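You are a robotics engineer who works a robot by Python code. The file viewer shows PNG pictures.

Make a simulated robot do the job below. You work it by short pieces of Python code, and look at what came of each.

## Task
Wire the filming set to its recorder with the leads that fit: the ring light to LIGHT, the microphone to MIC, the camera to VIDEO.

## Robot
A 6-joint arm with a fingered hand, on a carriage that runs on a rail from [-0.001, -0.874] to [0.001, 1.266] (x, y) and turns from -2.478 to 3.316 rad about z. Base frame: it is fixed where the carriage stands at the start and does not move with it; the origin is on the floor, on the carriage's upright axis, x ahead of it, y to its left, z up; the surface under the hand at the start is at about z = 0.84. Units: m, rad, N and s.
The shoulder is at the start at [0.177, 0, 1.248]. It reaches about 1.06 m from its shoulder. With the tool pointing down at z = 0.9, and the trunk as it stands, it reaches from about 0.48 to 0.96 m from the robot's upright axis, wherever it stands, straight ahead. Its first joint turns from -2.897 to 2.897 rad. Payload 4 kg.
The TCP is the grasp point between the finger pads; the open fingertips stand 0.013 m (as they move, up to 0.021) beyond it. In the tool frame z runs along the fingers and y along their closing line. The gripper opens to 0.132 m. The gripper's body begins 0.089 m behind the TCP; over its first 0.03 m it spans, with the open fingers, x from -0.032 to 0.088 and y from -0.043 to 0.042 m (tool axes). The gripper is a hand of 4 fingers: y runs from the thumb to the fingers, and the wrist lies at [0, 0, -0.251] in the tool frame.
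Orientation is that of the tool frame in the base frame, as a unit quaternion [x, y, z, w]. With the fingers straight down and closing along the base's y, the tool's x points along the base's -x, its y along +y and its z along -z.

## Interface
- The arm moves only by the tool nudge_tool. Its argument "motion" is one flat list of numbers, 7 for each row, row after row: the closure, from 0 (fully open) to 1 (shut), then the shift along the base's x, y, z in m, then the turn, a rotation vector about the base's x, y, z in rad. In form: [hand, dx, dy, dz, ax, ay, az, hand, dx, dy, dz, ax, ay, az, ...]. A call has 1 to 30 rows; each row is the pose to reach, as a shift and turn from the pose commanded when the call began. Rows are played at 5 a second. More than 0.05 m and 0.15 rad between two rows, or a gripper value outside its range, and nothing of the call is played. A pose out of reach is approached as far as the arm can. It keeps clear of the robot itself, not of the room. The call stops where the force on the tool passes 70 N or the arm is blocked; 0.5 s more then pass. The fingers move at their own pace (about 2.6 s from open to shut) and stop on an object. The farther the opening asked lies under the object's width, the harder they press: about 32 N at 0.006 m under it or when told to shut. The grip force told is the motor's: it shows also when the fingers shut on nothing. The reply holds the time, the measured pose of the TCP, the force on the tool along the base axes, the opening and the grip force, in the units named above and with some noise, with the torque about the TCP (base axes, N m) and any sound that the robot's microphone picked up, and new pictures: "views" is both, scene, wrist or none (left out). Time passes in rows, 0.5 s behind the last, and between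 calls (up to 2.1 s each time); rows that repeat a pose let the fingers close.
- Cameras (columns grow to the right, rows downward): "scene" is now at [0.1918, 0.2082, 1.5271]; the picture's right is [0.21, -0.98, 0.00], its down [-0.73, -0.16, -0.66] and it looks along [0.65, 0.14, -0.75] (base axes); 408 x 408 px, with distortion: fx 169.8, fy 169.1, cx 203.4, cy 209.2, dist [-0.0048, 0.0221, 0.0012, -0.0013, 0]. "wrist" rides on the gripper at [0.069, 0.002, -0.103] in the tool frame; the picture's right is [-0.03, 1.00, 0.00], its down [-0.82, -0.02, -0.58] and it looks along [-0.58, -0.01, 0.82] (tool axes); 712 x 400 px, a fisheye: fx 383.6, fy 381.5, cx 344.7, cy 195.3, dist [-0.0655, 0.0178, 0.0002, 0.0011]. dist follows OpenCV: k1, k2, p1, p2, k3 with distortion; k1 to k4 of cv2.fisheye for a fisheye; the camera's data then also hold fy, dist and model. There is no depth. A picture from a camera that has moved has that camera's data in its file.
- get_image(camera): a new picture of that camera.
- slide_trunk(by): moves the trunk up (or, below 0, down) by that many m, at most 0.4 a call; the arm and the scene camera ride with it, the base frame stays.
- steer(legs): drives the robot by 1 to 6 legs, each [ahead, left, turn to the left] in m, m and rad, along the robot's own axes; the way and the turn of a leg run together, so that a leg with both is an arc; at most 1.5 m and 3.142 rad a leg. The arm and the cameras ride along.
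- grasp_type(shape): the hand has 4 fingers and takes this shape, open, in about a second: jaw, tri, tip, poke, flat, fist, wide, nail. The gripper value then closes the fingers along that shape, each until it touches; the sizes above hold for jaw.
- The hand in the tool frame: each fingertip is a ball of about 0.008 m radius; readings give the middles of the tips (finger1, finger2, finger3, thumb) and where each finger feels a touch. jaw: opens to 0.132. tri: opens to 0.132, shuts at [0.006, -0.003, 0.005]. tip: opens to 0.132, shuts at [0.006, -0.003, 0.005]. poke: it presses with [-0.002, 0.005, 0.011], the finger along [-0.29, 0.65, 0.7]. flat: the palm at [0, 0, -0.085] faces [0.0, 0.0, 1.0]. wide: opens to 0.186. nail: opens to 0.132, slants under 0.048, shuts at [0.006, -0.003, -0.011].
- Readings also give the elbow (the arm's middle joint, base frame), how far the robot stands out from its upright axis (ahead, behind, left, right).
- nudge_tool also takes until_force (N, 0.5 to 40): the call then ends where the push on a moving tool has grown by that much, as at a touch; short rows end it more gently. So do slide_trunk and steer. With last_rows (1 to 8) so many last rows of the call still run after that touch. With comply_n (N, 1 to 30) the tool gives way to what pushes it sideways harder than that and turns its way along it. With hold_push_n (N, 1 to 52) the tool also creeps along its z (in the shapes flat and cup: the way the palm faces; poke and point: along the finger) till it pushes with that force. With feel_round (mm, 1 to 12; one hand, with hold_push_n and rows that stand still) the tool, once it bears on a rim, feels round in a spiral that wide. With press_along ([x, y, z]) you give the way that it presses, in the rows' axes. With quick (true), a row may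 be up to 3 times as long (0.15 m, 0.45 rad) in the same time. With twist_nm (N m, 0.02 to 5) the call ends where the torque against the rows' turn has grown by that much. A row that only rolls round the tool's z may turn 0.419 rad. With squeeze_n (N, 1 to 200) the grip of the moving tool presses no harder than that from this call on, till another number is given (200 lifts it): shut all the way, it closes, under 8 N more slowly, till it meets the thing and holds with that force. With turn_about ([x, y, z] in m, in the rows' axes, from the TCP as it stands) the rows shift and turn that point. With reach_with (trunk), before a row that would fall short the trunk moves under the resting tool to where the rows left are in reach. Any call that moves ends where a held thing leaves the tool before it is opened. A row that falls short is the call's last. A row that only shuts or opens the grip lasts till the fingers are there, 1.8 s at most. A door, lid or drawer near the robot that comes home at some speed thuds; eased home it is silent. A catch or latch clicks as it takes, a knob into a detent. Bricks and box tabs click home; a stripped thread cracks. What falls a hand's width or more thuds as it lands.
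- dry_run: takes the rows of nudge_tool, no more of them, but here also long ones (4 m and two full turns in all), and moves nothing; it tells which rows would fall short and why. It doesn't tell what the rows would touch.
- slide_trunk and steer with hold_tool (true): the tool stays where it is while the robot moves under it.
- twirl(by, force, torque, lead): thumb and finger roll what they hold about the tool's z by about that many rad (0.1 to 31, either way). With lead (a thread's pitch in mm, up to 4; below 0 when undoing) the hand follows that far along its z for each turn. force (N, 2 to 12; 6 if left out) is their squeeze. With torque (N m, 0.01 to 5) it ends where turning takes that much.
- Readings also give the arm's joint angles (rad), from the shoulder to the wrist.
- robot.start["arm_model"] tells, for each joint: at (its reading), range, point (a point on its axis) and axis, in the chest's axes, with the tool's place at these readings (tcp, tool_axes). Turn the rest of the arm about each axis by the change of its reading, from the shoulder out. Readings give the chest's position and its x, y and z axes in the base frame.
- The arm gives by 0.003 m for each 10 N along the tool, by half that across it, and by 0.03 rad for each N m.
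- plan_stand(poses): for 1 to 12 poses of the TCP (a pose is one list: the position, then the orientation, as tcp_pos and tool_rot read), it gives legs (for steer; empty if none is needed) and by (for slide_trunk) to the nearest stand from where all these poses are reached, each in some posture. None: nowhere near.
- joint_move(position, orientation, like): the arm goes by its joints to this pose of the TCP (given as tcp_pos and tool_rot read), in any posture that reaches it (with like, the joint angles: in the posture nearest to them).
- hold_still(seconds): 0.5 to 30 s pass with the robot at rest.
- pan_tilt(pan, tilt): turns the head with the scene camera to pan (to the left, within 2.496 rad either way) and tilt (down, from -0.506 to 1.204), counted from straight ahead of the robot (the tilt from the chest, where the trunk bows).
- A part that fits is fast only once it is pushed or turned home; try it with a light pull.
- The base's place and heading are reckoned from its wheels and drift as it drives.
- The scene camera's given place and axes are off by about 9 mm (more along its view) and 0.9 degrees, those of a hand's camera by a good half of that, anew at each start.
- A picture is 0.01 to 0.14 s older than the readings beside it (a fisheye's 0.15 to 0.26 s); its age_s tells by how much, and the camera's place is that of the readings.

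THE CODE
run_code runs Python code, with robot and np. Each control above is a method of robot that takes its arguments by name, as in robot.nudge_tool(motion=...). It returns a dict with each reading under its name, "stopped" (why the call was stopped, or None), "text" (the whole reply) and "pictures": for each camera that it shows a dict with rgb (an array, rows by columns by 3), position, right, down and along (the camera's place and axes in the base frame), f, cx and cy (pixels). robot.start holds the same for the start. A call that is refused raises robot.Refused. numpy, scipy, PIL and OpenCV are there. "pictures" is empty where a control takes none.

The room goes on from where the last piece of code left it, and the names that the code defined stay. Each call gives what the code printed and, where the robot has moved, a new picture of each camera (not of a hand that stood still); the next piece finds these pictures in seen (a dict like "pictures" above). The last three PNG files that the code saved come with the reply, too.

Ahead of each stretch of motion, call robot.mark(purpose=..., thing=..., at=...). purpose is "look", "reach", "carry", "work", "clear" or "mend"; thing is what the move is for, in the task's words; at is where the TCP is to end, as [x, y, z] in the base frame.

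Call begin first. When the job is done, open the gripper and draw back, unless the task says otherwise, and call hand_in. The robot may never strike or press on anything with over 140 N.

Request:
begin()

```text
The code runs in /workdir/runs/start0.
time_s: 0.0
tcp_pos: [0.6553, -0.1294, 1.1833]
tool_rot: [0.001, 1.0, 0.001, -0.001]
force: [-0.3, 0.2, 0.6]
ft_torque: [-0.01, 0.0, 0.0]
opening: 0.1318
grasp_force: 0.1
shape: jaw
fingertips: [[0.0178, 0.0737, 0.0047], [-0.0183, 0.0742, 0.0052], [-0.0173, -0.0739, 0.0057], [0.0184, -0.0741, 0.0048]]
joint angles: [0.262, 0.326, 0.0, 1.911, 0.0, 0.904, -1.833]
elbow: [0.3461, -0.0446, 1.6354]
trunk travel left (down, up): [-0.562, 0.066]
robot x, y, heading: [0.0014, 0.0045, -0.0]
stands out: [0.712, 0.3, 1.496, 1.105]
chest position: [0.175, -0.0011, 1.247]
chest axes: [[1.0, 0.0, 0.0], [0.0, 1.0, 0.0], [0.0, 0.0, 1.0]]
head pan, tilt: [0.211, 0.848]
at 0 s; pictures: scene, wrist
```

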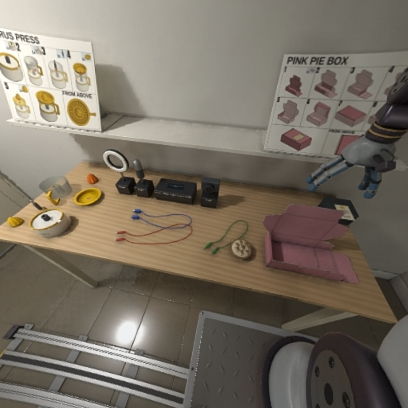

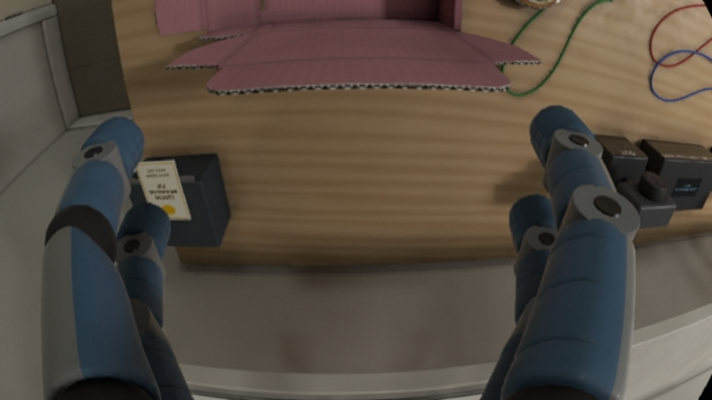

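```python
import cv2, json
from PIL import Image
st=robot.start
for k,v in st.items():
    if k not in('pictures','text'): print(k,v)
for c,p in st['pictures'].items():
    print(c,{k:v for k,v in p.items() if k!='rgb'})
im=st['pictures']['scene']['rgb']
Image.fromarray(im[130:290,80:280]).resize((1400,1120),Image.LANCZOS).save('a.png')
Image.fromarray(im).resize((1224,1224),Image.LANCZOS).save('b.png')
```

```text
stopped None
time_s 0.0
tcp_pos [0.6553, -0.1294, 1.1833]
tool_rot [0.001, 1.0, 0.001, -0.001]
force [-0.3, 0.2, 0.6]
ft_torque [-0.01, 0.0, 0.0]
opening 0.1318
grasp_force 0.1
shape jaw
fingertips [[0.0178, 0.0737, 0.0047], [-0.0183, 0.0742, 0.0052], [-0.0173, -0.0739, 0.0057], [0.0184, -0.0741, 0.0048]]
joint angles [0.262, 0.326, 0.0, 1.911, 0.0, 0.904, -1.833]
elbow [0.3461, -0.0446, 1.6354]
trunk travel left (down, up) [-0.562, 0.066]
robot x, y, heading [0.0014, 0.0045, -0.0]
stands out [0.712, 0.3, 1.496, 1.105]
chest position [0.175, -0.0011, 1.247]
chest axes [[1.0, 0.0, 0.0], [0.0, 1.0, 0.0], [0.0, 0.0, 1.0]]
head pan, tilt [0.211, 0.848]
arm_model {'at': [0.26145, 0.32725, 0.0, 1.91026, 0.0, 0.90408, -1.83242], 'range': [[-2.86234, 2.86234], [-1.46608, 2.05949], [0.0, 0.0], [0.03491, 2.56563], [-2.86234, 2.86234], [-2.00713, 2.00713], [-3.00197, 3.00197]], 'point': [[0.0, 0.0, -0.1625], [0.0, 0.0, 0.0], [0.0395, -0.0106, 0.1205], [0.1683, -0.045, 0.3886], [0.2835, -0.0759, 0.3457], [0.4776, -0.1278, 0.1876], [0.4776, -0.1278, 0.1176]], 'axis': [[0.0, 0.0, -1.0], [0.2585, 0.966, 0.0], [0.0, 0.0, 0.0], [0.2585, 0.966, 0.0], [0.7592, -0.2032, -0.6184], [0.2585, 0.966, 0.0], [0.0001, -0.0001, -1.0]], 'slides': [False, False, False, False, False, False, False], 'tcp': [0.4776, -0.1278, -0.0637], 'tool_axes': [[-1.0, -0.0001, -0.0001], [-0.0001, 1.0, -0.0001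], [0.0001, -0.0001, -1.0]]}
scene {'position': array([0.1918, 0.2082, 1.5271]), 'right': array([ 0.2095, -0.9778,  0.    ]), 'down': array([-0.7331, -0.1571, -0.6618]), 'along': array([ 0.6471,  0.1386, -0.7497]), 'f': 169.8, 'cx': 203.4, 'cy': 209.2, 'fy': 169.1, 'dist': array([-0.0048,  0.0221,  0.0012, -0.0013,  0.    ]), 'model': 'radial', 'age_s': 0.138}
wrist {'position': array([ 0.5833, -0.1265,  1.2872]), 'right': array([2.540e-02, 9.997e-01, 2.000e-04]), 'down': array([ 0.8154, -0.0209,  0.5784]), 'along': array([ 0.5783, -0.0145, -0.8157]), 'f': 383.6, 'cx': 344.7, 'cy': 195.3, 'fy': 381.5, 'dist': array([-0.0655,  0.0178,  0.0002,  0.0011]), 'model': 'fisheye', 'age_s': 0.173}
at 0 s; pictures: a.png, b.png
```

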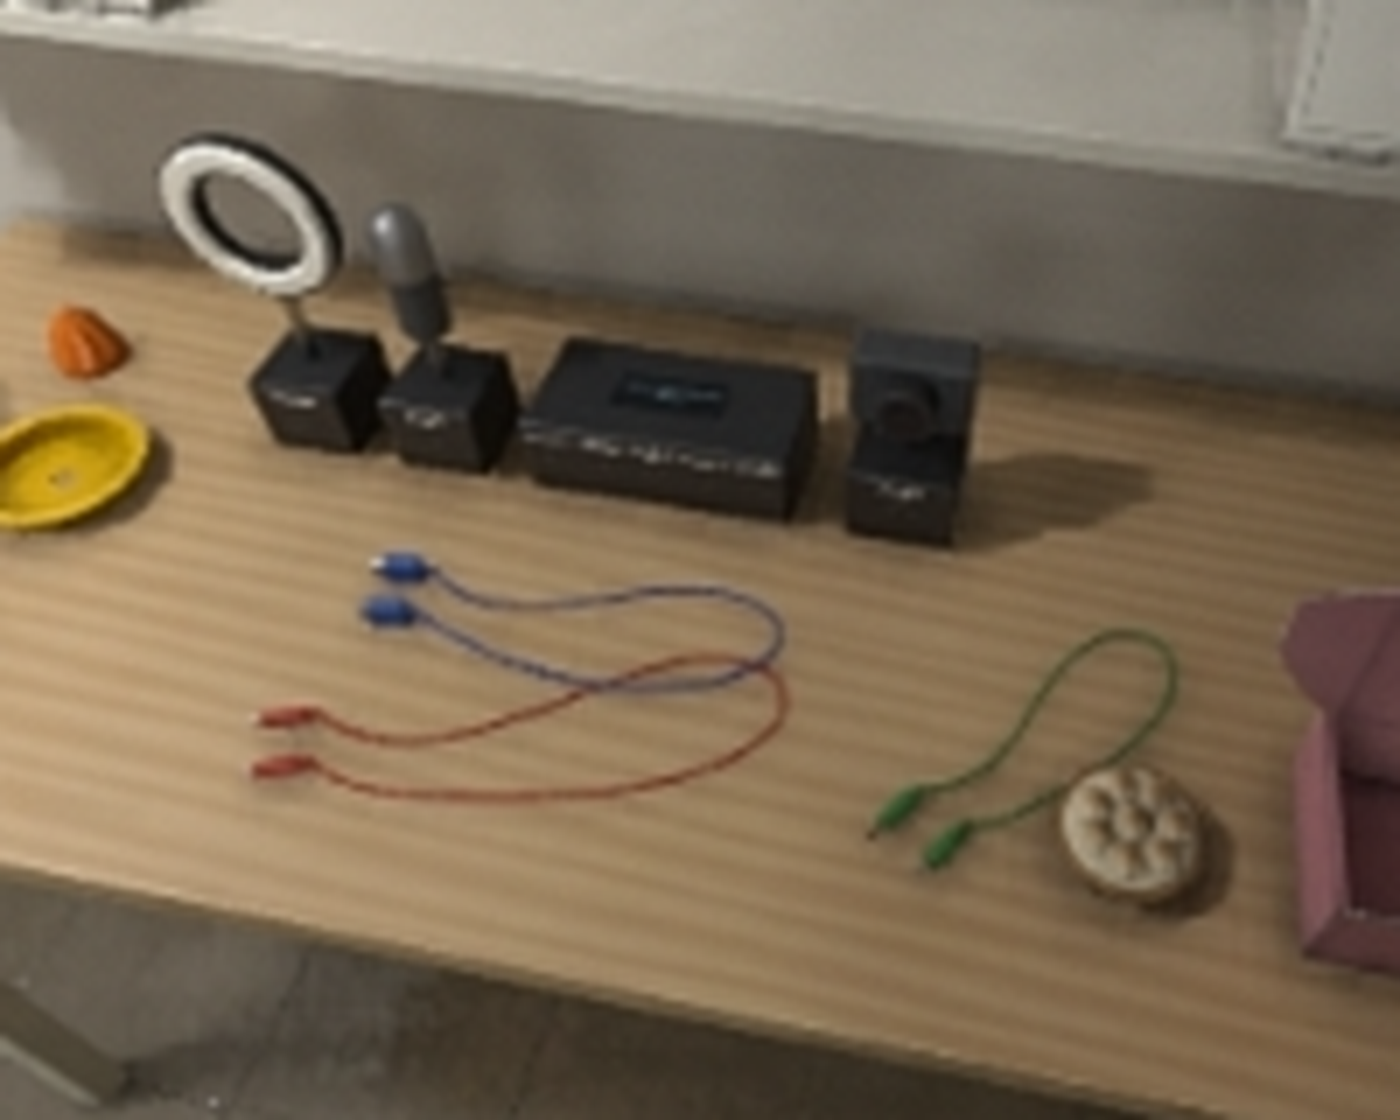

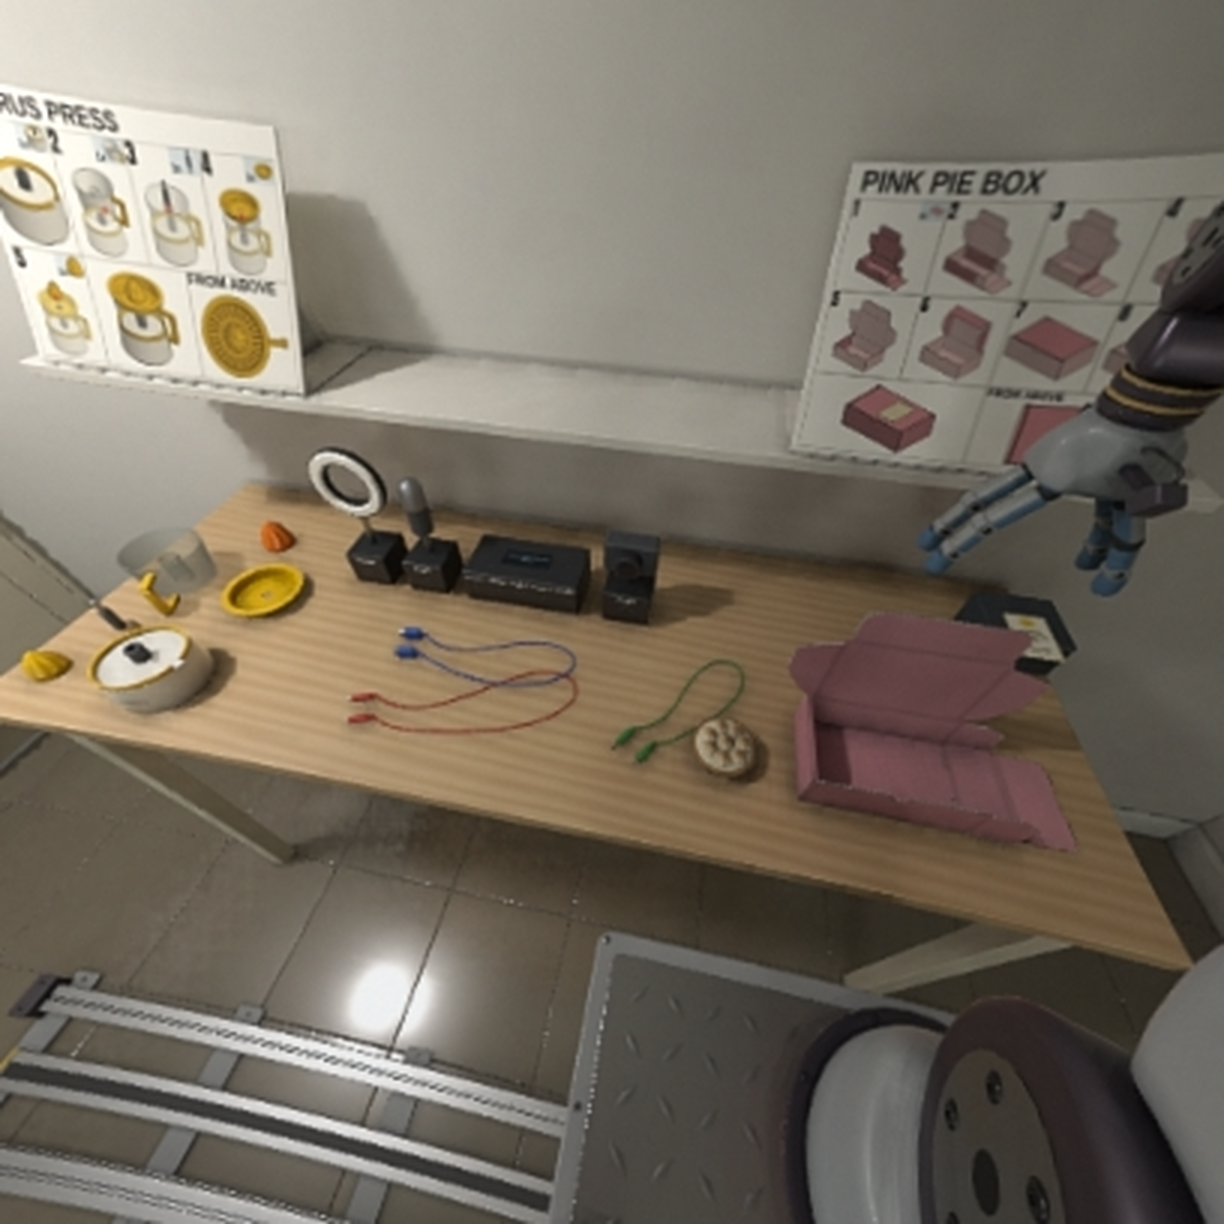

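```python
from scipy.spatial.transform import Rotation as R
def Kof(p): return np.array([[p['f'],0,p['cx']],[0,p['fy'],p['cy']],[0,0,1.]])
def Rc(p):
    M=np.stack([p['right'],p['down'],p['along']],1)
    u,s,vt=np.linalg.svd(M); return u@vt
def ray(p,uv):
    pt=np.array(uv,float).reshape(-1,1,2)
    if p['model']=='fisheye': n=cv2.fisheye.undistortPoints(pt,Kof(p),np.array(p['dist'],float).reshape(4,1))
    else: n=cv2.undistortPoints(pt,Kof(p),np.array(p['dist'],float))
    n=n.reshape(-1,2); d=np.c_[n,np.ones(len(n))]@Rc(p).T
    d/=np.linalg.norm(d,axis=1,keepdims=True)
    return d[0] if np.ndim(uv)==1 else d
def hit(p,uv,z=0.84,ax=2):
    d=ray(p,uv); o=np.array(p['position'])
    t=(z-o[ax])/d[...,ax]
    return o+d*np.array(t)[...,None]
def proj(p,P):
    P=np.array(P,float); c=(P.reshape(-1,3)-p['position'])@Rc(p)
    if p['model']=='fisheye': uv,_=cv2.fisheye.projectPoints(c.reshape(-1,1,3),np.zeros(3),np.zeros(3),Kof(p),np.array(p['dist'],float).reshape(4,1))
    else: uv,_=cv2.projectPoints(c.reshape(-1,1,3),np.zeros(3),np.zeros(3),Kof(p),np.array(p['dist'],float))
    uv=uv.reshape(-1,2)
    return uv[0] if P.ndim==1 else uv
def tri(obs):
    A=np.zeros((3,3));b=np.zeros(3)
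    for p,uv in obs:
        d=ray(p,uv);M=np.eye(3)-np.outer(d,d);A+=M;b+=M@p['position']
    X=np.linalg.solve(A,b)
    return X,[np.round(proj(p,X)-uv,1) for p,uv in obs]
np.set_printoptions(precision=4,suppress=True,linewidth=160)
S0=st['pictures']['scene'];W0=st['pictures']['wrist']
def a2(u,v): return (80+(u+.5)/7-.5,130+(v+.5)/7-.5)
pts=dict(blue1=(403,567),blue2=(390,611),red1=(288,716),red2=(285,767),green1=(900,808),green2=(948,845),
 light_fl=(278,443),light_fr=(352,452),mic_fl=(405,463),mic_fr=(487,474),rec_fl=(535,482),rec_fr=(790,520),cam_fl=(848,533),cam_fr=(950,547),pie=(1135,850),
 edge1=(0,865),edge2=(1100,1110),back1=(500,290),back2=(1300,400))
for k,v in pts.items(): print(k,hit(S0,a2(*v)))
for k,(s,w) in dict(greentop=(a2(1140,632),(522,95)),camfr=(a2(962,490),(612,150))).items(): print(k,tri([(S0,s),(W0,w)]))
Image.fromarray(W0['rgb'][0:260,452:712]).resize((1300,1300),Image.LANCZOS).rotate(180).save('a.png')
```

```text
blue1 [0.7011 0.68   0.84  ]
blue2 [0.6591 0.6694 0.84  ]
red1 [0.5587 0.6941 0.84  ]
red2 [0.5213 0.6747 0.84  ]
green1 [0.5763 0.2685 0.84  ]
green2 [0.5566 0.2336 0.84  ]
light_fl [0.8076 0.8468 0.84  ]
light_fr [0.8104 0.7808 0.84  ]
mic_fl [0.8074 0.7314 0.84  ]
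mic_fr [0.8094 0.6596 0.84  ]
rec_fl [0.8089 0.6174 0.84  ]
rec_fr [0.811  0.4031 0.84  ]
cam_fl [0.8069 0.3551 0.84  ]
cam_fr [0.809  0.2743 0.84  ]
pie [0.578  0.1171 0.84  ]
edge1 [0.4211 0.8097 0.84  ]
edge2 [0.4168 0.126  0.84  ]
back1 [1.0485 0.7528 0.84  ]
back2 [1.045 0.003 0.84 ]
greentop (array([0.7535, 0.1191, 0.8294]), [array([0.7, 1.7]), array([3.6, 5.8])])
camfr (array([0.8046, 0.2649, 0.8927]), [array([0.5, 2.3]), array([3.2, 7.4])])
at 0 s; pictures: a.png
```

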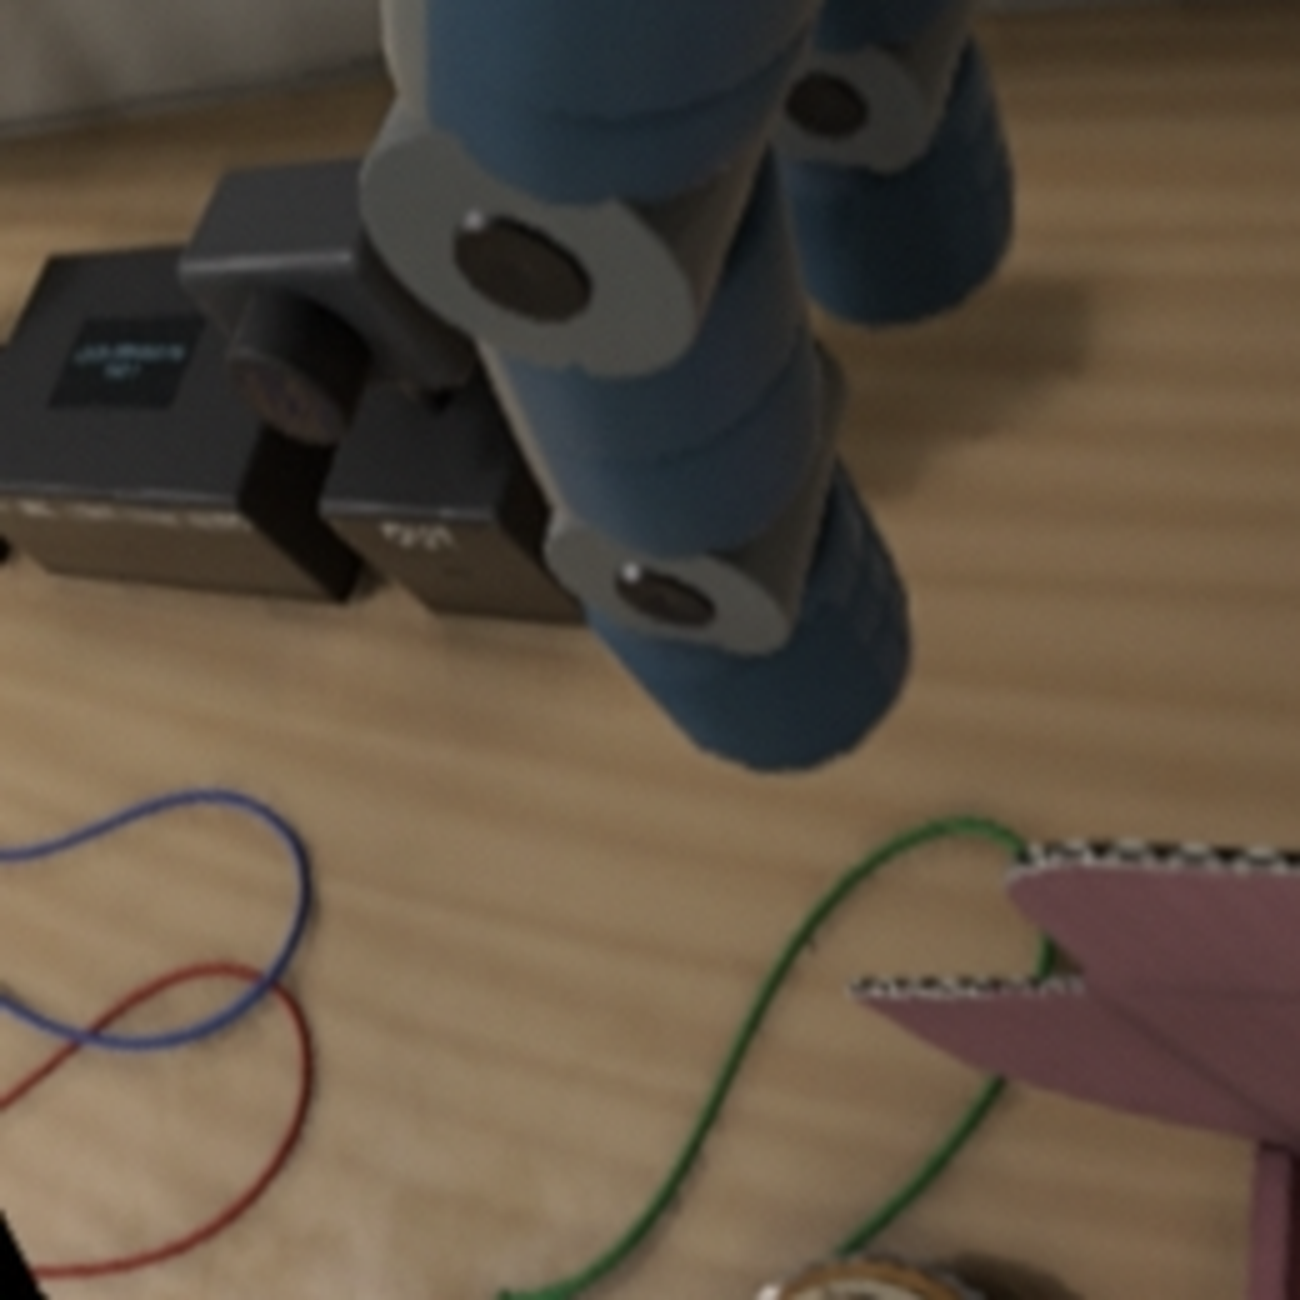

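```python
def line_y(obs):
    A=[];b=[]
    for p,uv in obs:
        d=ray(p,uv);n=np.array([d[2],-d[0]]);A.append(n);b.append(n@np.array(p['position'])[[0,2]])
    return np.linalg.lstsq(np.array(A),np.array(b),rcond=None)[0]
print('shelf',line_y([(S0,(200,146.5)),(W0,(345,380))]))
print('table back',line_y([(S0,a2(1300,400)),(W0,(345,266))]))
robot.mark(purpose='reach',thing='leads of the filming set',at=[0.655,0.30,1.183])
r=robot.steer(legs=[[0,0.43,0]])
print(r['text'])
```

```text
shelf [1.0518 1.0535]
table back [1.0509 0.8352]
time_s: 2.5
tcp_pos: [0.6545, 0.3113, 1.1837]
tool_rot: [0.002, 1.0, 0.0, -0.001]
force: [-0.4, 0.5, -0.5]
ft_torque: [-0.07, 0.0, 0.01]
opening: 0.1318
grasp_force: 0.1
shape: jaw
fingertips: [[0.0178, 0.0737, 0.0047], [-0.0183, 0.0742, 0.0052], [-0.0173, -0.0739, 0.0057], [0.0184, -0.0741, 0.0048]]
joint angles: [0.26, 0.326, 0.0, 1.911, -0.002, 0.904, -1.831]
elbow: [0.3462, 0.3923, 1.6373]
trunk travel left (down, up): [-0.562, 0.066]
robot x, y, heading: [-0.0007, 0.4362, -0.003]
stands out: [0.712, 0.3, 1.057, 1.544]
chest position: [0.1764, 0.44, 1.2478]
chest axes: [[1.0, -0.0015, 0.0], [0.0015, 1.0, -0.0006], [0.0, 0.0006, 1.0]]
head pan, tilt: [0.211, 0.848]
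at 3 s; pictures: scene, wrist
```

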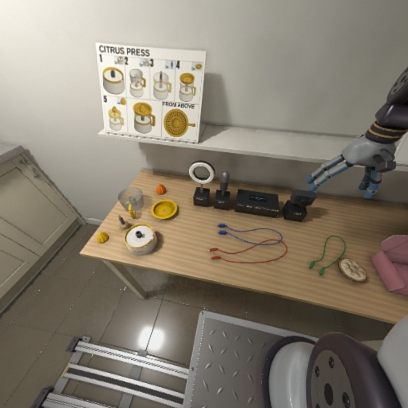

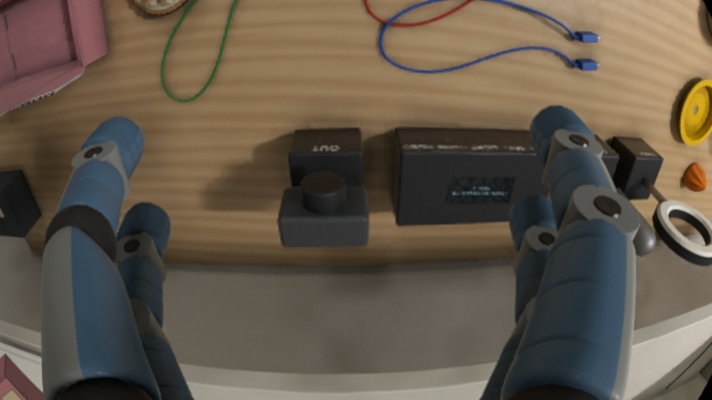

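```python
S1=seen['scene'];W1=seen['wrist']
def crop(p,u0,v0,u1,v1,s,name,gamma=1.0,rot=False):
    im=p['rgb'][v0:v1,u0:u1].astype(np.float32)/255
    im=(np.clip(im,0,1)**gamma*255).astype(np.uint8)
    I=Image.fromarray(im).resize(((u1-u0)*s,(v1-v0)*s),Image.BICUBIC)
    if rot: I=I.rotate(180)
    I.save(name)
crop(S1,180,150,380,290,7,'a.png',0.7)
crop(W1,270,0,712,280,3,'b.png',0.6,True)
```

```text
at 3 s; pictures: a.png, b.png
```

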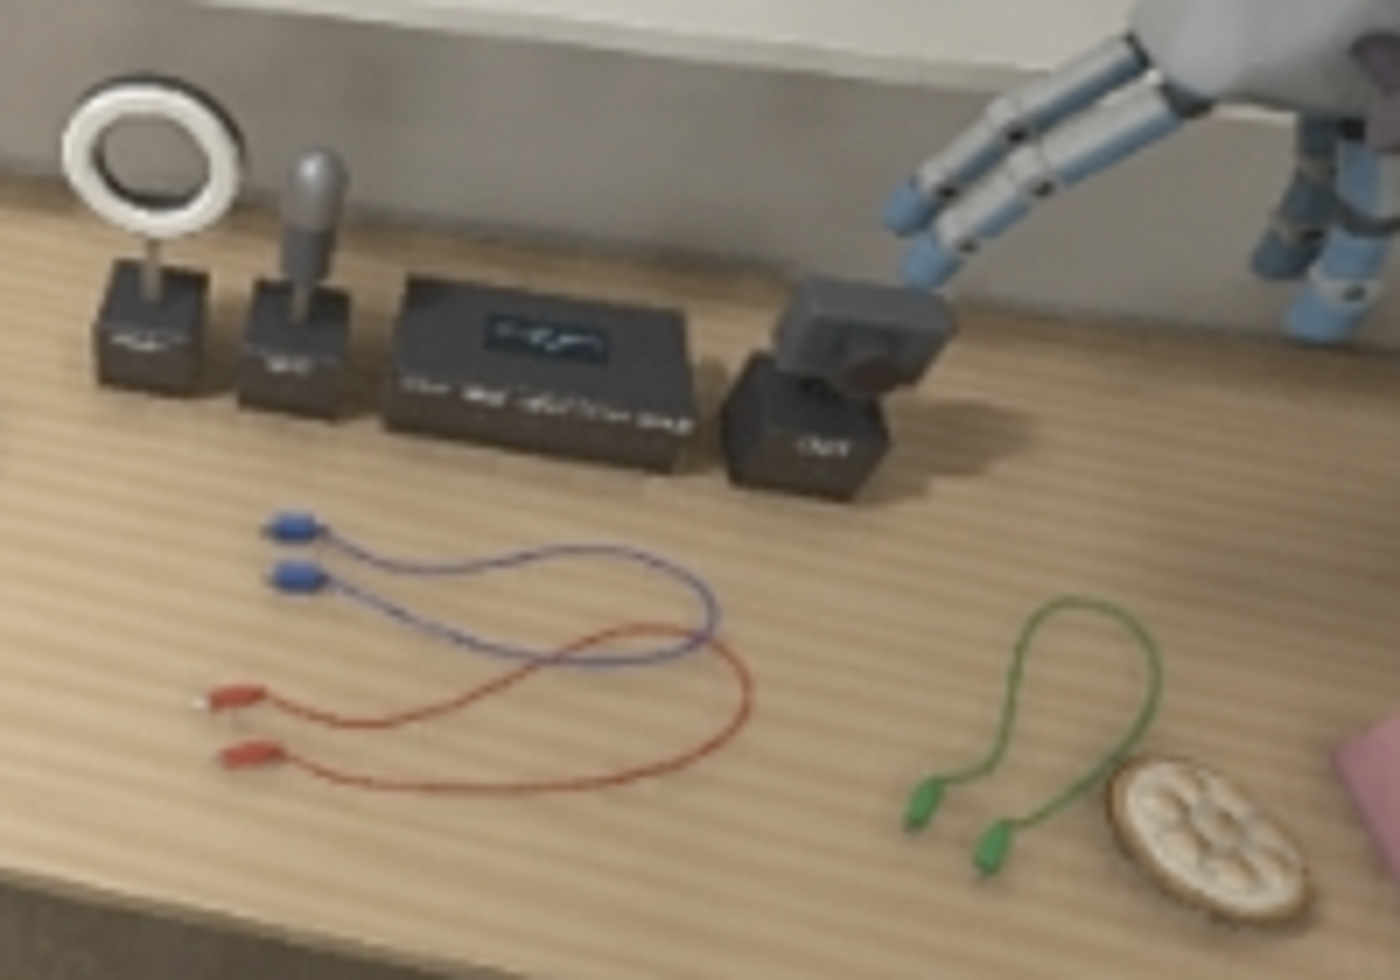

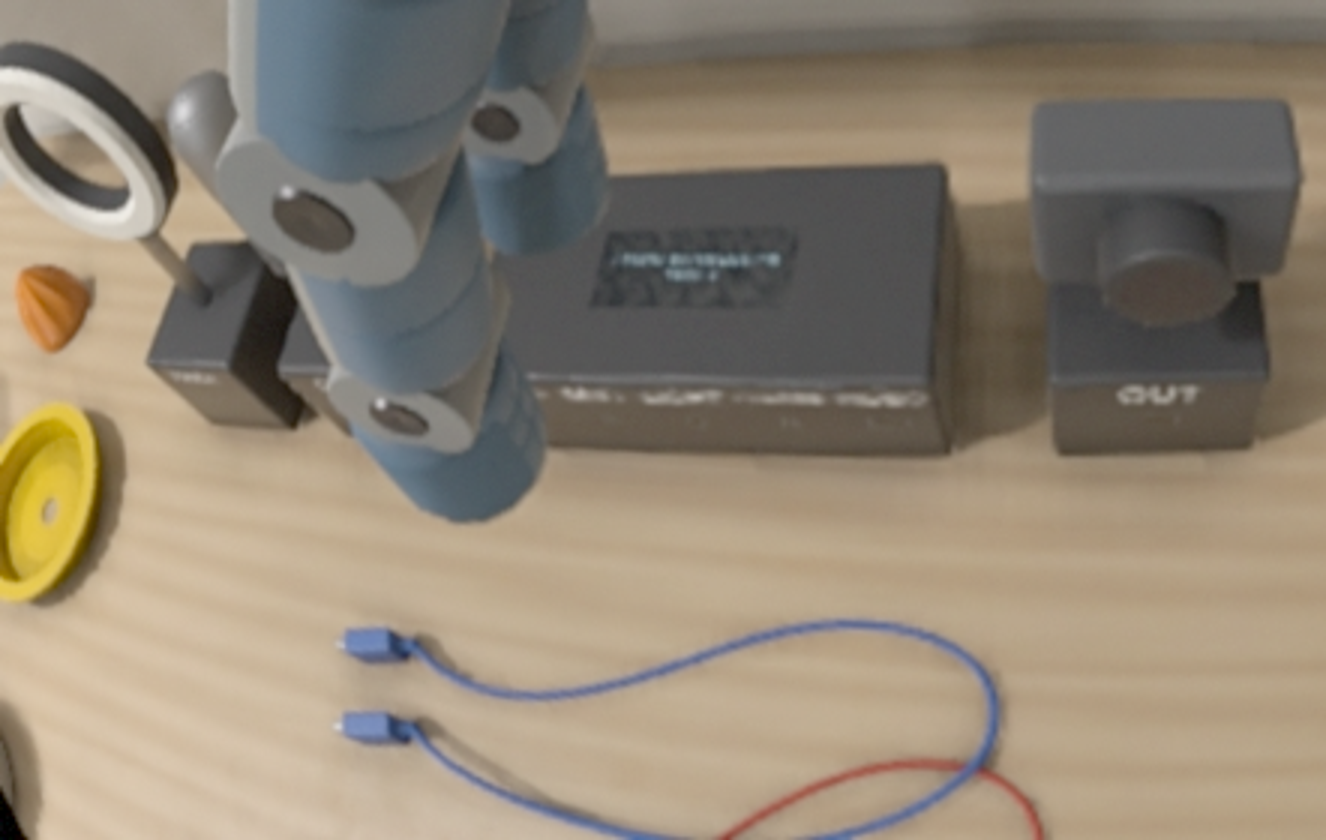

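```python
from scipy.spatial.transform import Slerp
RD=R.from_quat([0,1,0,0])
def ori(yaw=0,tilt=0,roll=0): return R.from_euler('z',yaw,degrees=True)*R.from_euler('x',roll,degrees=True)*R.from_euler('y',-tilt,degrees=True)*RD
last=r
def cur(): return np.array(last['tcp_pos']),R.from_quat(last['tool_rot'])
def show(r):
    print({k:r.get(k) for k in ('time_s','stopped','tcp_pos','tool_rot','force','ft_torque','opening','grasp_force','joint angles')})
    for l in r['text'].split('\n'):
        if l.split(':')[0] not in ('time_s','tcp_pos','tool_rot','force','ft_torque','opening','grasp_force','joint angles','elbow','trunk travel left (down, up)','robot x, y, heading','stands out','chest position','chest axes','head pan, tilt','shape'): print('  ',l)
def rows_for(wps,h0,v=0.04,w=0.13,smooth=True,nmin=2):
    # wps: list of (pos,Rot,hand); eased polyline with rounded corners
    p0,R0=cur(); P=[p0]+[np.array(x[0],float) for x in wps]; Q=[R0]+[x[1] for x in wps]; H=[h0]+[x[2] for x in wps]
    L=[max(np.linalg.norm(P[i+1]-P[i])/v,(Q[i+1]*Q[i].inv()).magnitude()/w,1e-3) for i in range(len(wps))]
    T=np.r_[0,np.cumsum(L)]; n=max(nmin,int(np.ceil(T[-1]))+(2 if smooth else 0))
    sp=np.ones(n)
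    if smooth and n>=4: sp[[0,-1]]=0.35; sp[[1,-2]]=0.75
    s=np.cumsum(sp)/sp.sum()*T[-1]; s=np.clip(s,0,T[-1])
    sl=Slerp(T,R.concatenate(Q)); P=np.array(P); out=[];prev=np.zeros(3)
    for t in s:
        p=np.array([np.interp(t,T,P[:,k]) for k in range(3)]); rv=(sl(t)*R0.inv()).as_rotvec()
        a=np.linalg.norm(rv)
        if a>1e-6:
            alt=rv*(1-2*np.pi/a)
            if np.linalg.norm(alt-prev)<np.linalg.norm(rv-prev): rv=alt
        prev=rv
        out.append([float(np.interp(t,T,H)),*(p-p0),*rv])
    return np.array(out)
hand=0.0
def play(rows,**kw):
    global last,hand
    rows=np.array(rows,float)
    last=robot.nudge_tool(motion=[float(x) for x in rows.ravel()],**kw); hand=float(rows[-1,0]); show(last); return last
def go(wps,v=0.04,w=0.13,**kw): return play(rows_for(wps,hand,v,w),**kw)
def dry(wps,v=0.04,w=0.13):
    rows=rows_for(wps,hand,v,w); print(len(rows),robot.dry_run(motion=[float(x) for x in rows.ravel()])['text'])
def snap(cam='wrist',n=6):
    ps=[robot.get_image(camera=cam)['pictures'][cam] for i in range(n)]
    p=dict(ps[-1]); p['rgb']=np.mean([q['rgb'].astype(np.float32) for q in ps],0)
    for k in('position','right','down','along'): p[k]=np.mean([q[k] for q in ps],0)
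    return p
dry([([0.66,0.40,1.05],ori(0,10),0),([0.69,0.48,0.93],ori(0,20),0)])
robot.mark(purpose='look',thing='sockets of the recorder',at=[0.69,0.48,0.93])
go([([0.66,0.40,1.05],ori(0,10),0),([0.69,0.48,0.93],ori(0,20),0)])
W2=snap()
crop(W2,0,0,712,400,2,'a.png',0.55,True)
```

```text
10 every row is in reach
fingertips at the last pose, as now bent (base frame): [[0.675, 0.553, 0.919], [0.709, 0.553, 0.932], [0.709, 0.405, 0.932], [0.675, 0.405, 0.919]]
{'time_s': 5.7, 'stopped': None, 'tcp_pos': [0.689, 0.4778, 0.9284], 'tool_rot': [-0.002, 0.985, 0.0, 0.175], 'force': [-0.4, 0.1, 0.6], 'ft_torque': [-0.02, -0.05, -0.03], 'opening': 0.1318, 'grasp_force': 0.1, 'joint angles': [-0.093, 0.759, 0.0, 2.204, 0.176, -0.173, -1.663]}
   fingertips: [[0.0178, 0.0737, 0.0047], [-0.0183, 0.0742, 0.0052], [-0.0173, -0.0739, 0.0057], [0.0184, -0.0741, 0.0048]]
   joints allow a turn about the tool's z of: [4.712, -1.396]
at 6 s; pictures: scene, wrist, a.png
```

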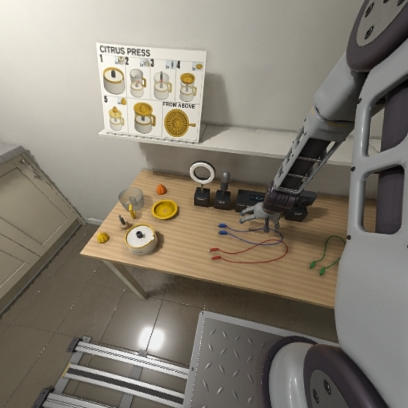

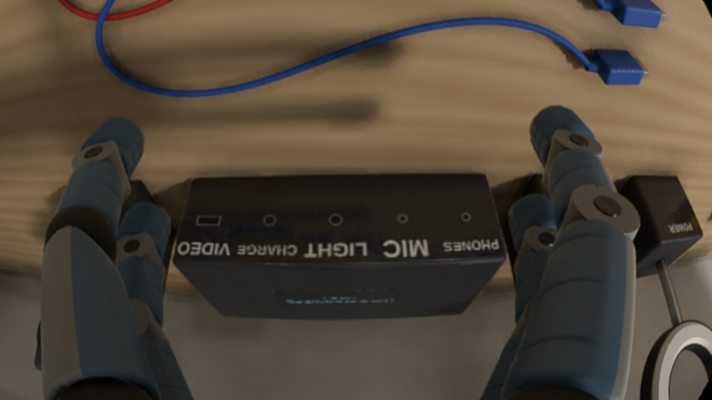

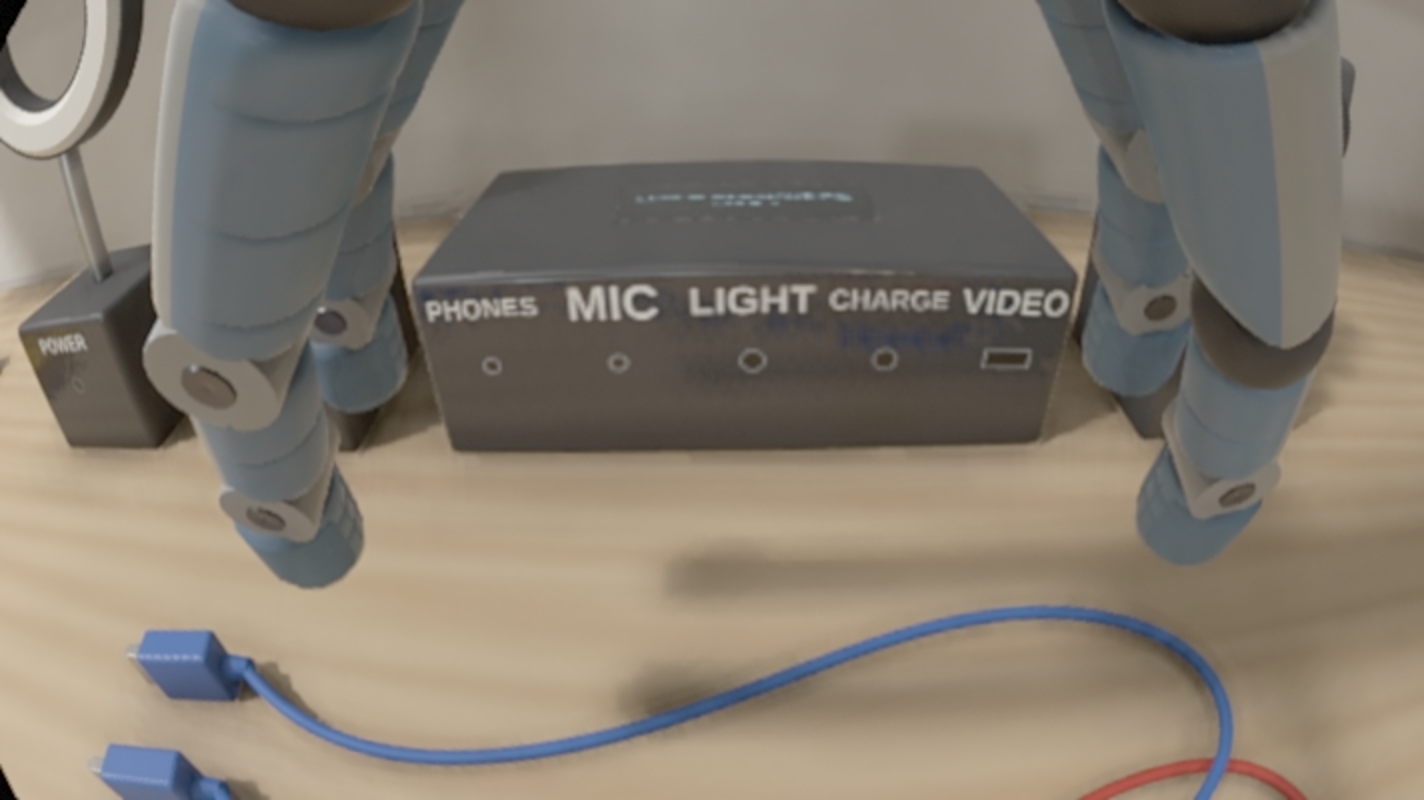

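```python
from scipy.optimize import least_squares
AM=st['arm_model']; J=[0,1,3,4,5,6]
def fk(q,chest):
    T=np.eye(4)
    for i in range(7):
        if i==2: continue
        a=np.array(AM['axis'][i]);a/=np.linalg.norm(a);p=np.array(AM['point'][i]);Rm=R.from_rotvec(a*(q[i]-AM['at'][i])).as_matrix()
        M=np.eye(4);M[:3,:3]=Rm;M[:3,3]=p-Rm@p;T=T@M
    return T[:3,:3]@AM['tcp']+T[:3,3]+chest, R.from_matrix(T[:3,:3]@np.array(AM['tool_axes']).T)
def ik(p,Q,chest,q0):
    def f(x):
        q=np.zeros(7);q[J]=x;a,b=fk(q,chest);return np.r_[a-p,(b*Q.inv()).as_rotvec()*0.3]
    s=least_squares(f,np.array(q0)[J]);q=np.zeros(7);q[J]=s.x;return q,s.cost
print(last['chest position'],fk(last['joint angles'],np.array(last['chest position']))[0])
for dz in (0,-0.2,-0.3):
    ch=np.array(last['chest position'])+[0,0,dz]; print('dz',dz)
    for tilt in (0,15):
      for nm,p,yaw in [('red',[0.53,0.68,0.85],103),('blue',[0.69,0.68,0.85],92),('green',[0.565,0.25,0.85],-205),('light',[0.78,0.81,0.87],0),('LIGHT',[0.78,0.51,0.87],0),('cam',[0.78,0.31,0.87],0)]:
        az=np.arctan2(p[1]-ch[1],p[0]-ch[0])
        q,c=ik(np.array(p),ori(yaw,tilt),ch,[-az,0.5,0,1.8,0,0.7,-1.571-np.radians(yaw)+az]); print('  ',tilt,nm,q[J].round(2),round(c,6))
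crop(W2,170,170,510,270,4,'a.png',0.5,True)
crop(W2,570,0,680,100,10,'b.png',0.6,True)
S2=snap('scene',10); crop(S2,195,210,355,285,9,'c.png',0.9)
```

```text
[0.1769, 0.4386, 1.2475] [0.6883 0.4787 0.9287]
dz 0
   0 red [-0.6   0.92  2.15  0.    0.07 -2.77] 0.0
   0 blue [-0.44  1.03  1.71  0.    0.4  -2.74] 0.0
   0 green [0.45 0.92 2.14 0.   0.08 1.55] 0.0
   0 light [-0.55  1.22  1.13  0.    0.8  -1.02] 0.0
   0 LIGHT [-0.12  1.04  1.58  0.    0.52 -1.45] 0.0
   0 cam [ 0.21  1.05  1.55  0.    0.54 -1.78] 0.0
   15 red [-0.45  0.93  2.2  -1.39 -0.26 -1.53] 0.0
   15 blue [-0.33  1.02  1.78  0.78  0.36 -3.59] 0.0
   15 green [ 0.45  0.98  1.94 -0.01  0.48  1.56] 0.0
   15 light [-0.6   1.13  1.38 -0.36  0.44 -0.66] 0.0
   15 LIGHT [-0.13  0.98  1.81 -0.34  0.1  -1.11] 0.0
   15 cam [ 0.23  0.99  1.77  0.45  0.14 -2.24] 0.0
dz -0.2
   0 red [-0.6   0.44  2.22  0.    0.49 -2.77] 0.0
   0 blue [-0.44  0.66  1.77  0.    0.71 -2.74] 0.0
   0 green [0.45 0.44 2.2  0.   0.49 1.55] 0.0
   0 light [-0.55  0.92  1.17  0.    1.05 -1.02] 0.0
   0 LIGHT [-0.12  0.7   1.62  0.    0.83 -1.45] 0.0
   0 cam [ 0.21  0.72  1.58  0.    0.85 -1.78] 0.0
   15 red [-0.45  0.43  2.27  0.62  0.45 -3.48] 0.0
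   15 blue [-0.33  0.63  1.85  0.44  0.63 -3.2 ] 0.0
   15 green [ 0.45  0.56  2.01 -0.    0.84  1.56] 0.0
   15 light [-0.6   0.8   1.43 -0.23  0.7  -0.81] 0.0
   15 LIGHT [-0.13  0.6   1.85 -0.08  0.44 -1.37] 0.0
   15 cam [ 0.23  0.61  1.81  0.14  0.46 -1.92] 0.0
dz -0.3
   0 red [-0.6   0.25  2.15  0.    0.75 -2.77] 0.0
   0 blue [-0.44  0.51  1.71  0.    0.92 -2.74] 0.0
   0 green [0.45 0.25 2.13 0.   0.75 1.55] 0.0
   0 light [-0.55  0.83  1.07  0.    1.24 -1.02] 0.0
   0 LIGHT [-0.12  0.58  1.54  0.    1.03 -1.45] 0.0
   0 cam [ 0.21  0.6   1.5   0.    1.04 -1.78] 0.0
   15 red [-0.45  0.22  2.21  0.41  0.69 -3.23] 0.0
   15 blue [-0.33  0.48  1.79  0.35  0.82 -3.08] 0.0
   15 green [ 0.45  0.39  1.95 -0.    1.07  1.56] 0.0
   15 light [-0.6   0.69  1.35 -0.19  0.89 -0.86] 0.0
   15 LIGHT [-0.13  0.45  1.78 -0.06  0.65 -1.4 ] 0.0
   15 cam [ 0.23  0.47  1.74  0.1   0.67 -1.87] 0.0
at 6 s; pictures: a.png, b.png, c.png
```

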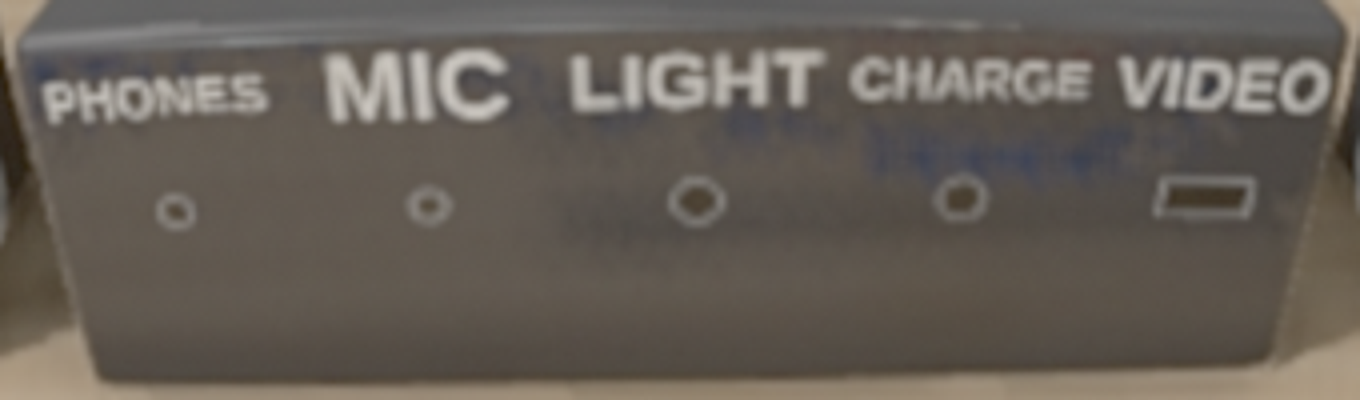

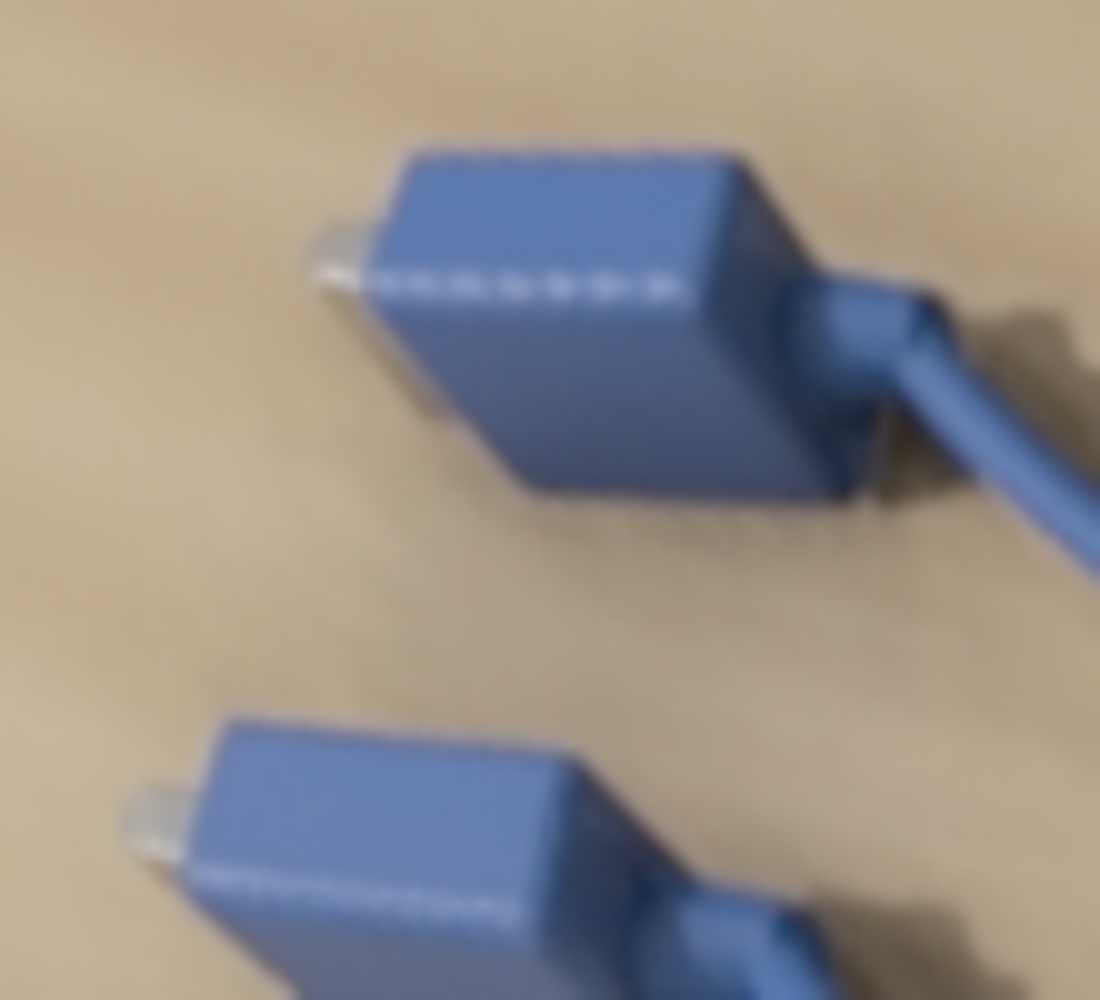

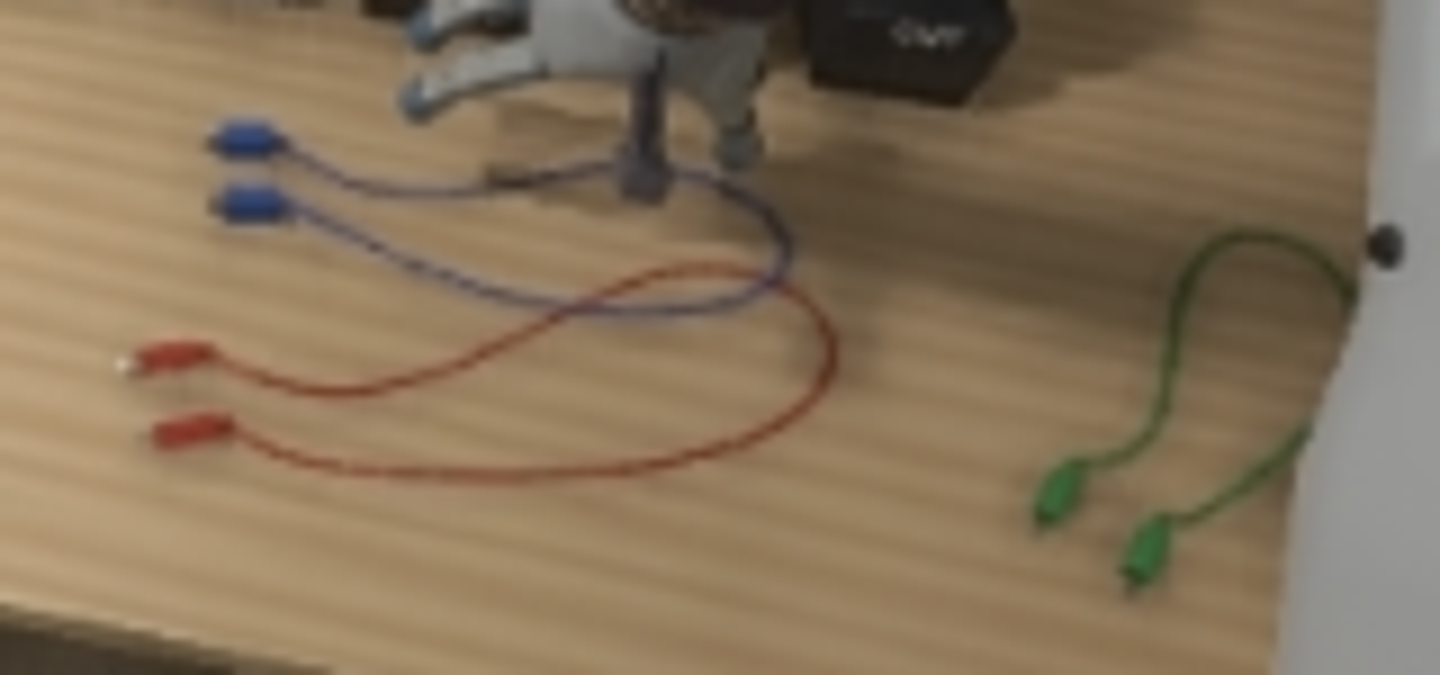

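```python
robot.mark(purpose='look',thing='plugs of the red and green leads',at=[0.56,0.47,0.97])
go([([0.56,0.47,0.97],ori(0,0),0)],v=0.035,w=0.1)
last=robot.slide_trunk(by=-0.25,hold_tool=True); show(last)
W3=snap(); S3=snap('scene')
for nm,P in (('a',[0.54,0.69,0.84]),('b',[0.56,0.255,0.84])):
    u,v=proj(W3,P).astype(int); print(u,v)
    crop(W3,max(u-60,0),max(v-55,0),min(u+60,712),v+55,9,nm+'.png',0.8,True)
```

```text
{'time_s': 6.6, 'stopped': None, 'tcp_pos': [0.6415, 0.4771, 0.9453], 'tool_rot': [-0.003, 0.994, 0.003, 0.111], 'force': [0.3, -0.2, 0.4], 'ft_torque': [-0.04, 0.0, 0.03], 'opening': 0.1318, 'grasp_force': 0.0, 'joint angles': [-0.091, 0.681, 0.0, 2.267, 0.438, -0.031, -1.927]}
   fingertips: [[0.0178, 0.0737, 0.0047], [-0.0183, 0.0742, 0.0052], [-0.0173, -0.0739, 0.0057], [0.0184, -0.0741, 0.0048]]
   out of reach, approached as far as the arm can: row 3 (row 3: the arm can't take that pose from this posture; short by 0.016 m and 0.035 rad)
   joints allow a turn about the tool's z of: [5.934, -1.222]
{'time_s': 8.0, 'stopped': None, 'tcp_pos': [0.641, 0.4771, 0.9449], 'tool_rot': [-0.003, 0.994, 0.003, 0.111], 'force': [0.4, 0.2, -0.7], 'ft_torque': [0.02, 0.04, 0.02], 'opening': 0.1318, 'grasp_force': 0.0, 'joint angles': [-0.096, 0.583, 0.0, 2.353, 0.723, -0.023, -2.206]}
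   fingertips: [[0.0178, 0.0737, 0.0047], [-0.0183, 0.0742, 0.0052], [-0.0173, -0.0739, 0.0057], [0.0184, -0.0741, 0.0048]]
   out of reach, approached as far as the arm can: row 1
678 -48
1 -1
at 8 s; pictures: scene, wrist, a.png, b.png
```

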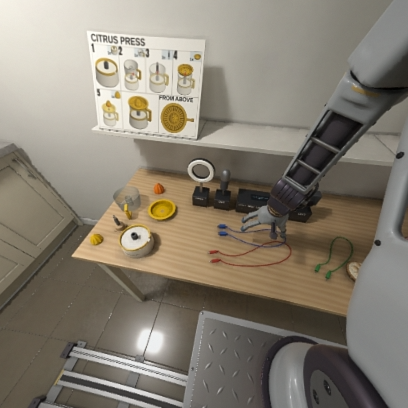

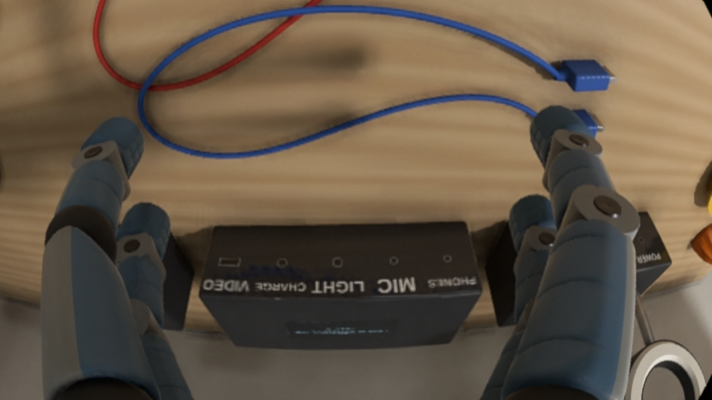

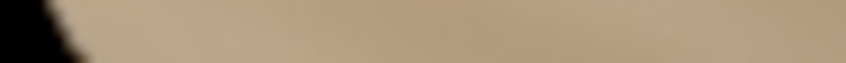

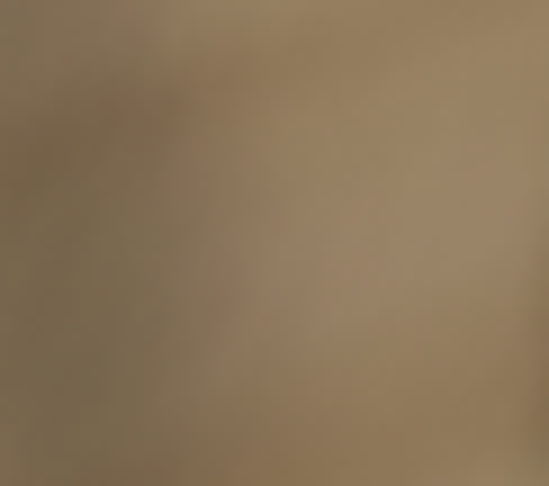

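```python
print(last['chest position'],last['trunk travel left (down, up)'])
ch=np.array(last['chest position'])
tp=np.array([0.56,0.47,0.99])
q,c=ik(tp,ori(0,0),ch,[0,0.5,0,2.2,0,0.4,-1.57]); print(q,c)
robot.mark(purpose='look',thing='plugs of the red and green leads',at=list(tp))
last=robot.joint_move(position=list(tp),orientation=list(ori(0,0).as_quat()),like=list(q)); show(last)
```

```text
[0.2031, 0.4393, 1.219] [-0.533, 0.095]
[-0.0857  0.4226  0.      2.4234  0.0002  0.2957 -1.4854] 9.576534006870862e-17
{'time_s': 9.7, 'stopped': None, 'tcp_pos': [0.5601, 0.4703, 0.9912], 'tool_rot': [0.001, 1.0, -0.001, 0.001], 'force': [0.6, -0.7, -0.2], 'ft_torque': [-0.06, -0.04, -0.01], 'opening': 0.1318, 'grasp_force': 0.0, 'joint angles': [-0.091, 0.419, 0.0, 2.426, -0.003, 0.295, -1.477]}
   fingertips: [[0.0178, 0.0737, 0.0047], [-0.0183, 0.0742, 0.0052], [-0.0173, -0.0739, 0.0057], [0.0184, -0.0741, 0.0048]]
at 10 s; pictures: scene, wrist
```

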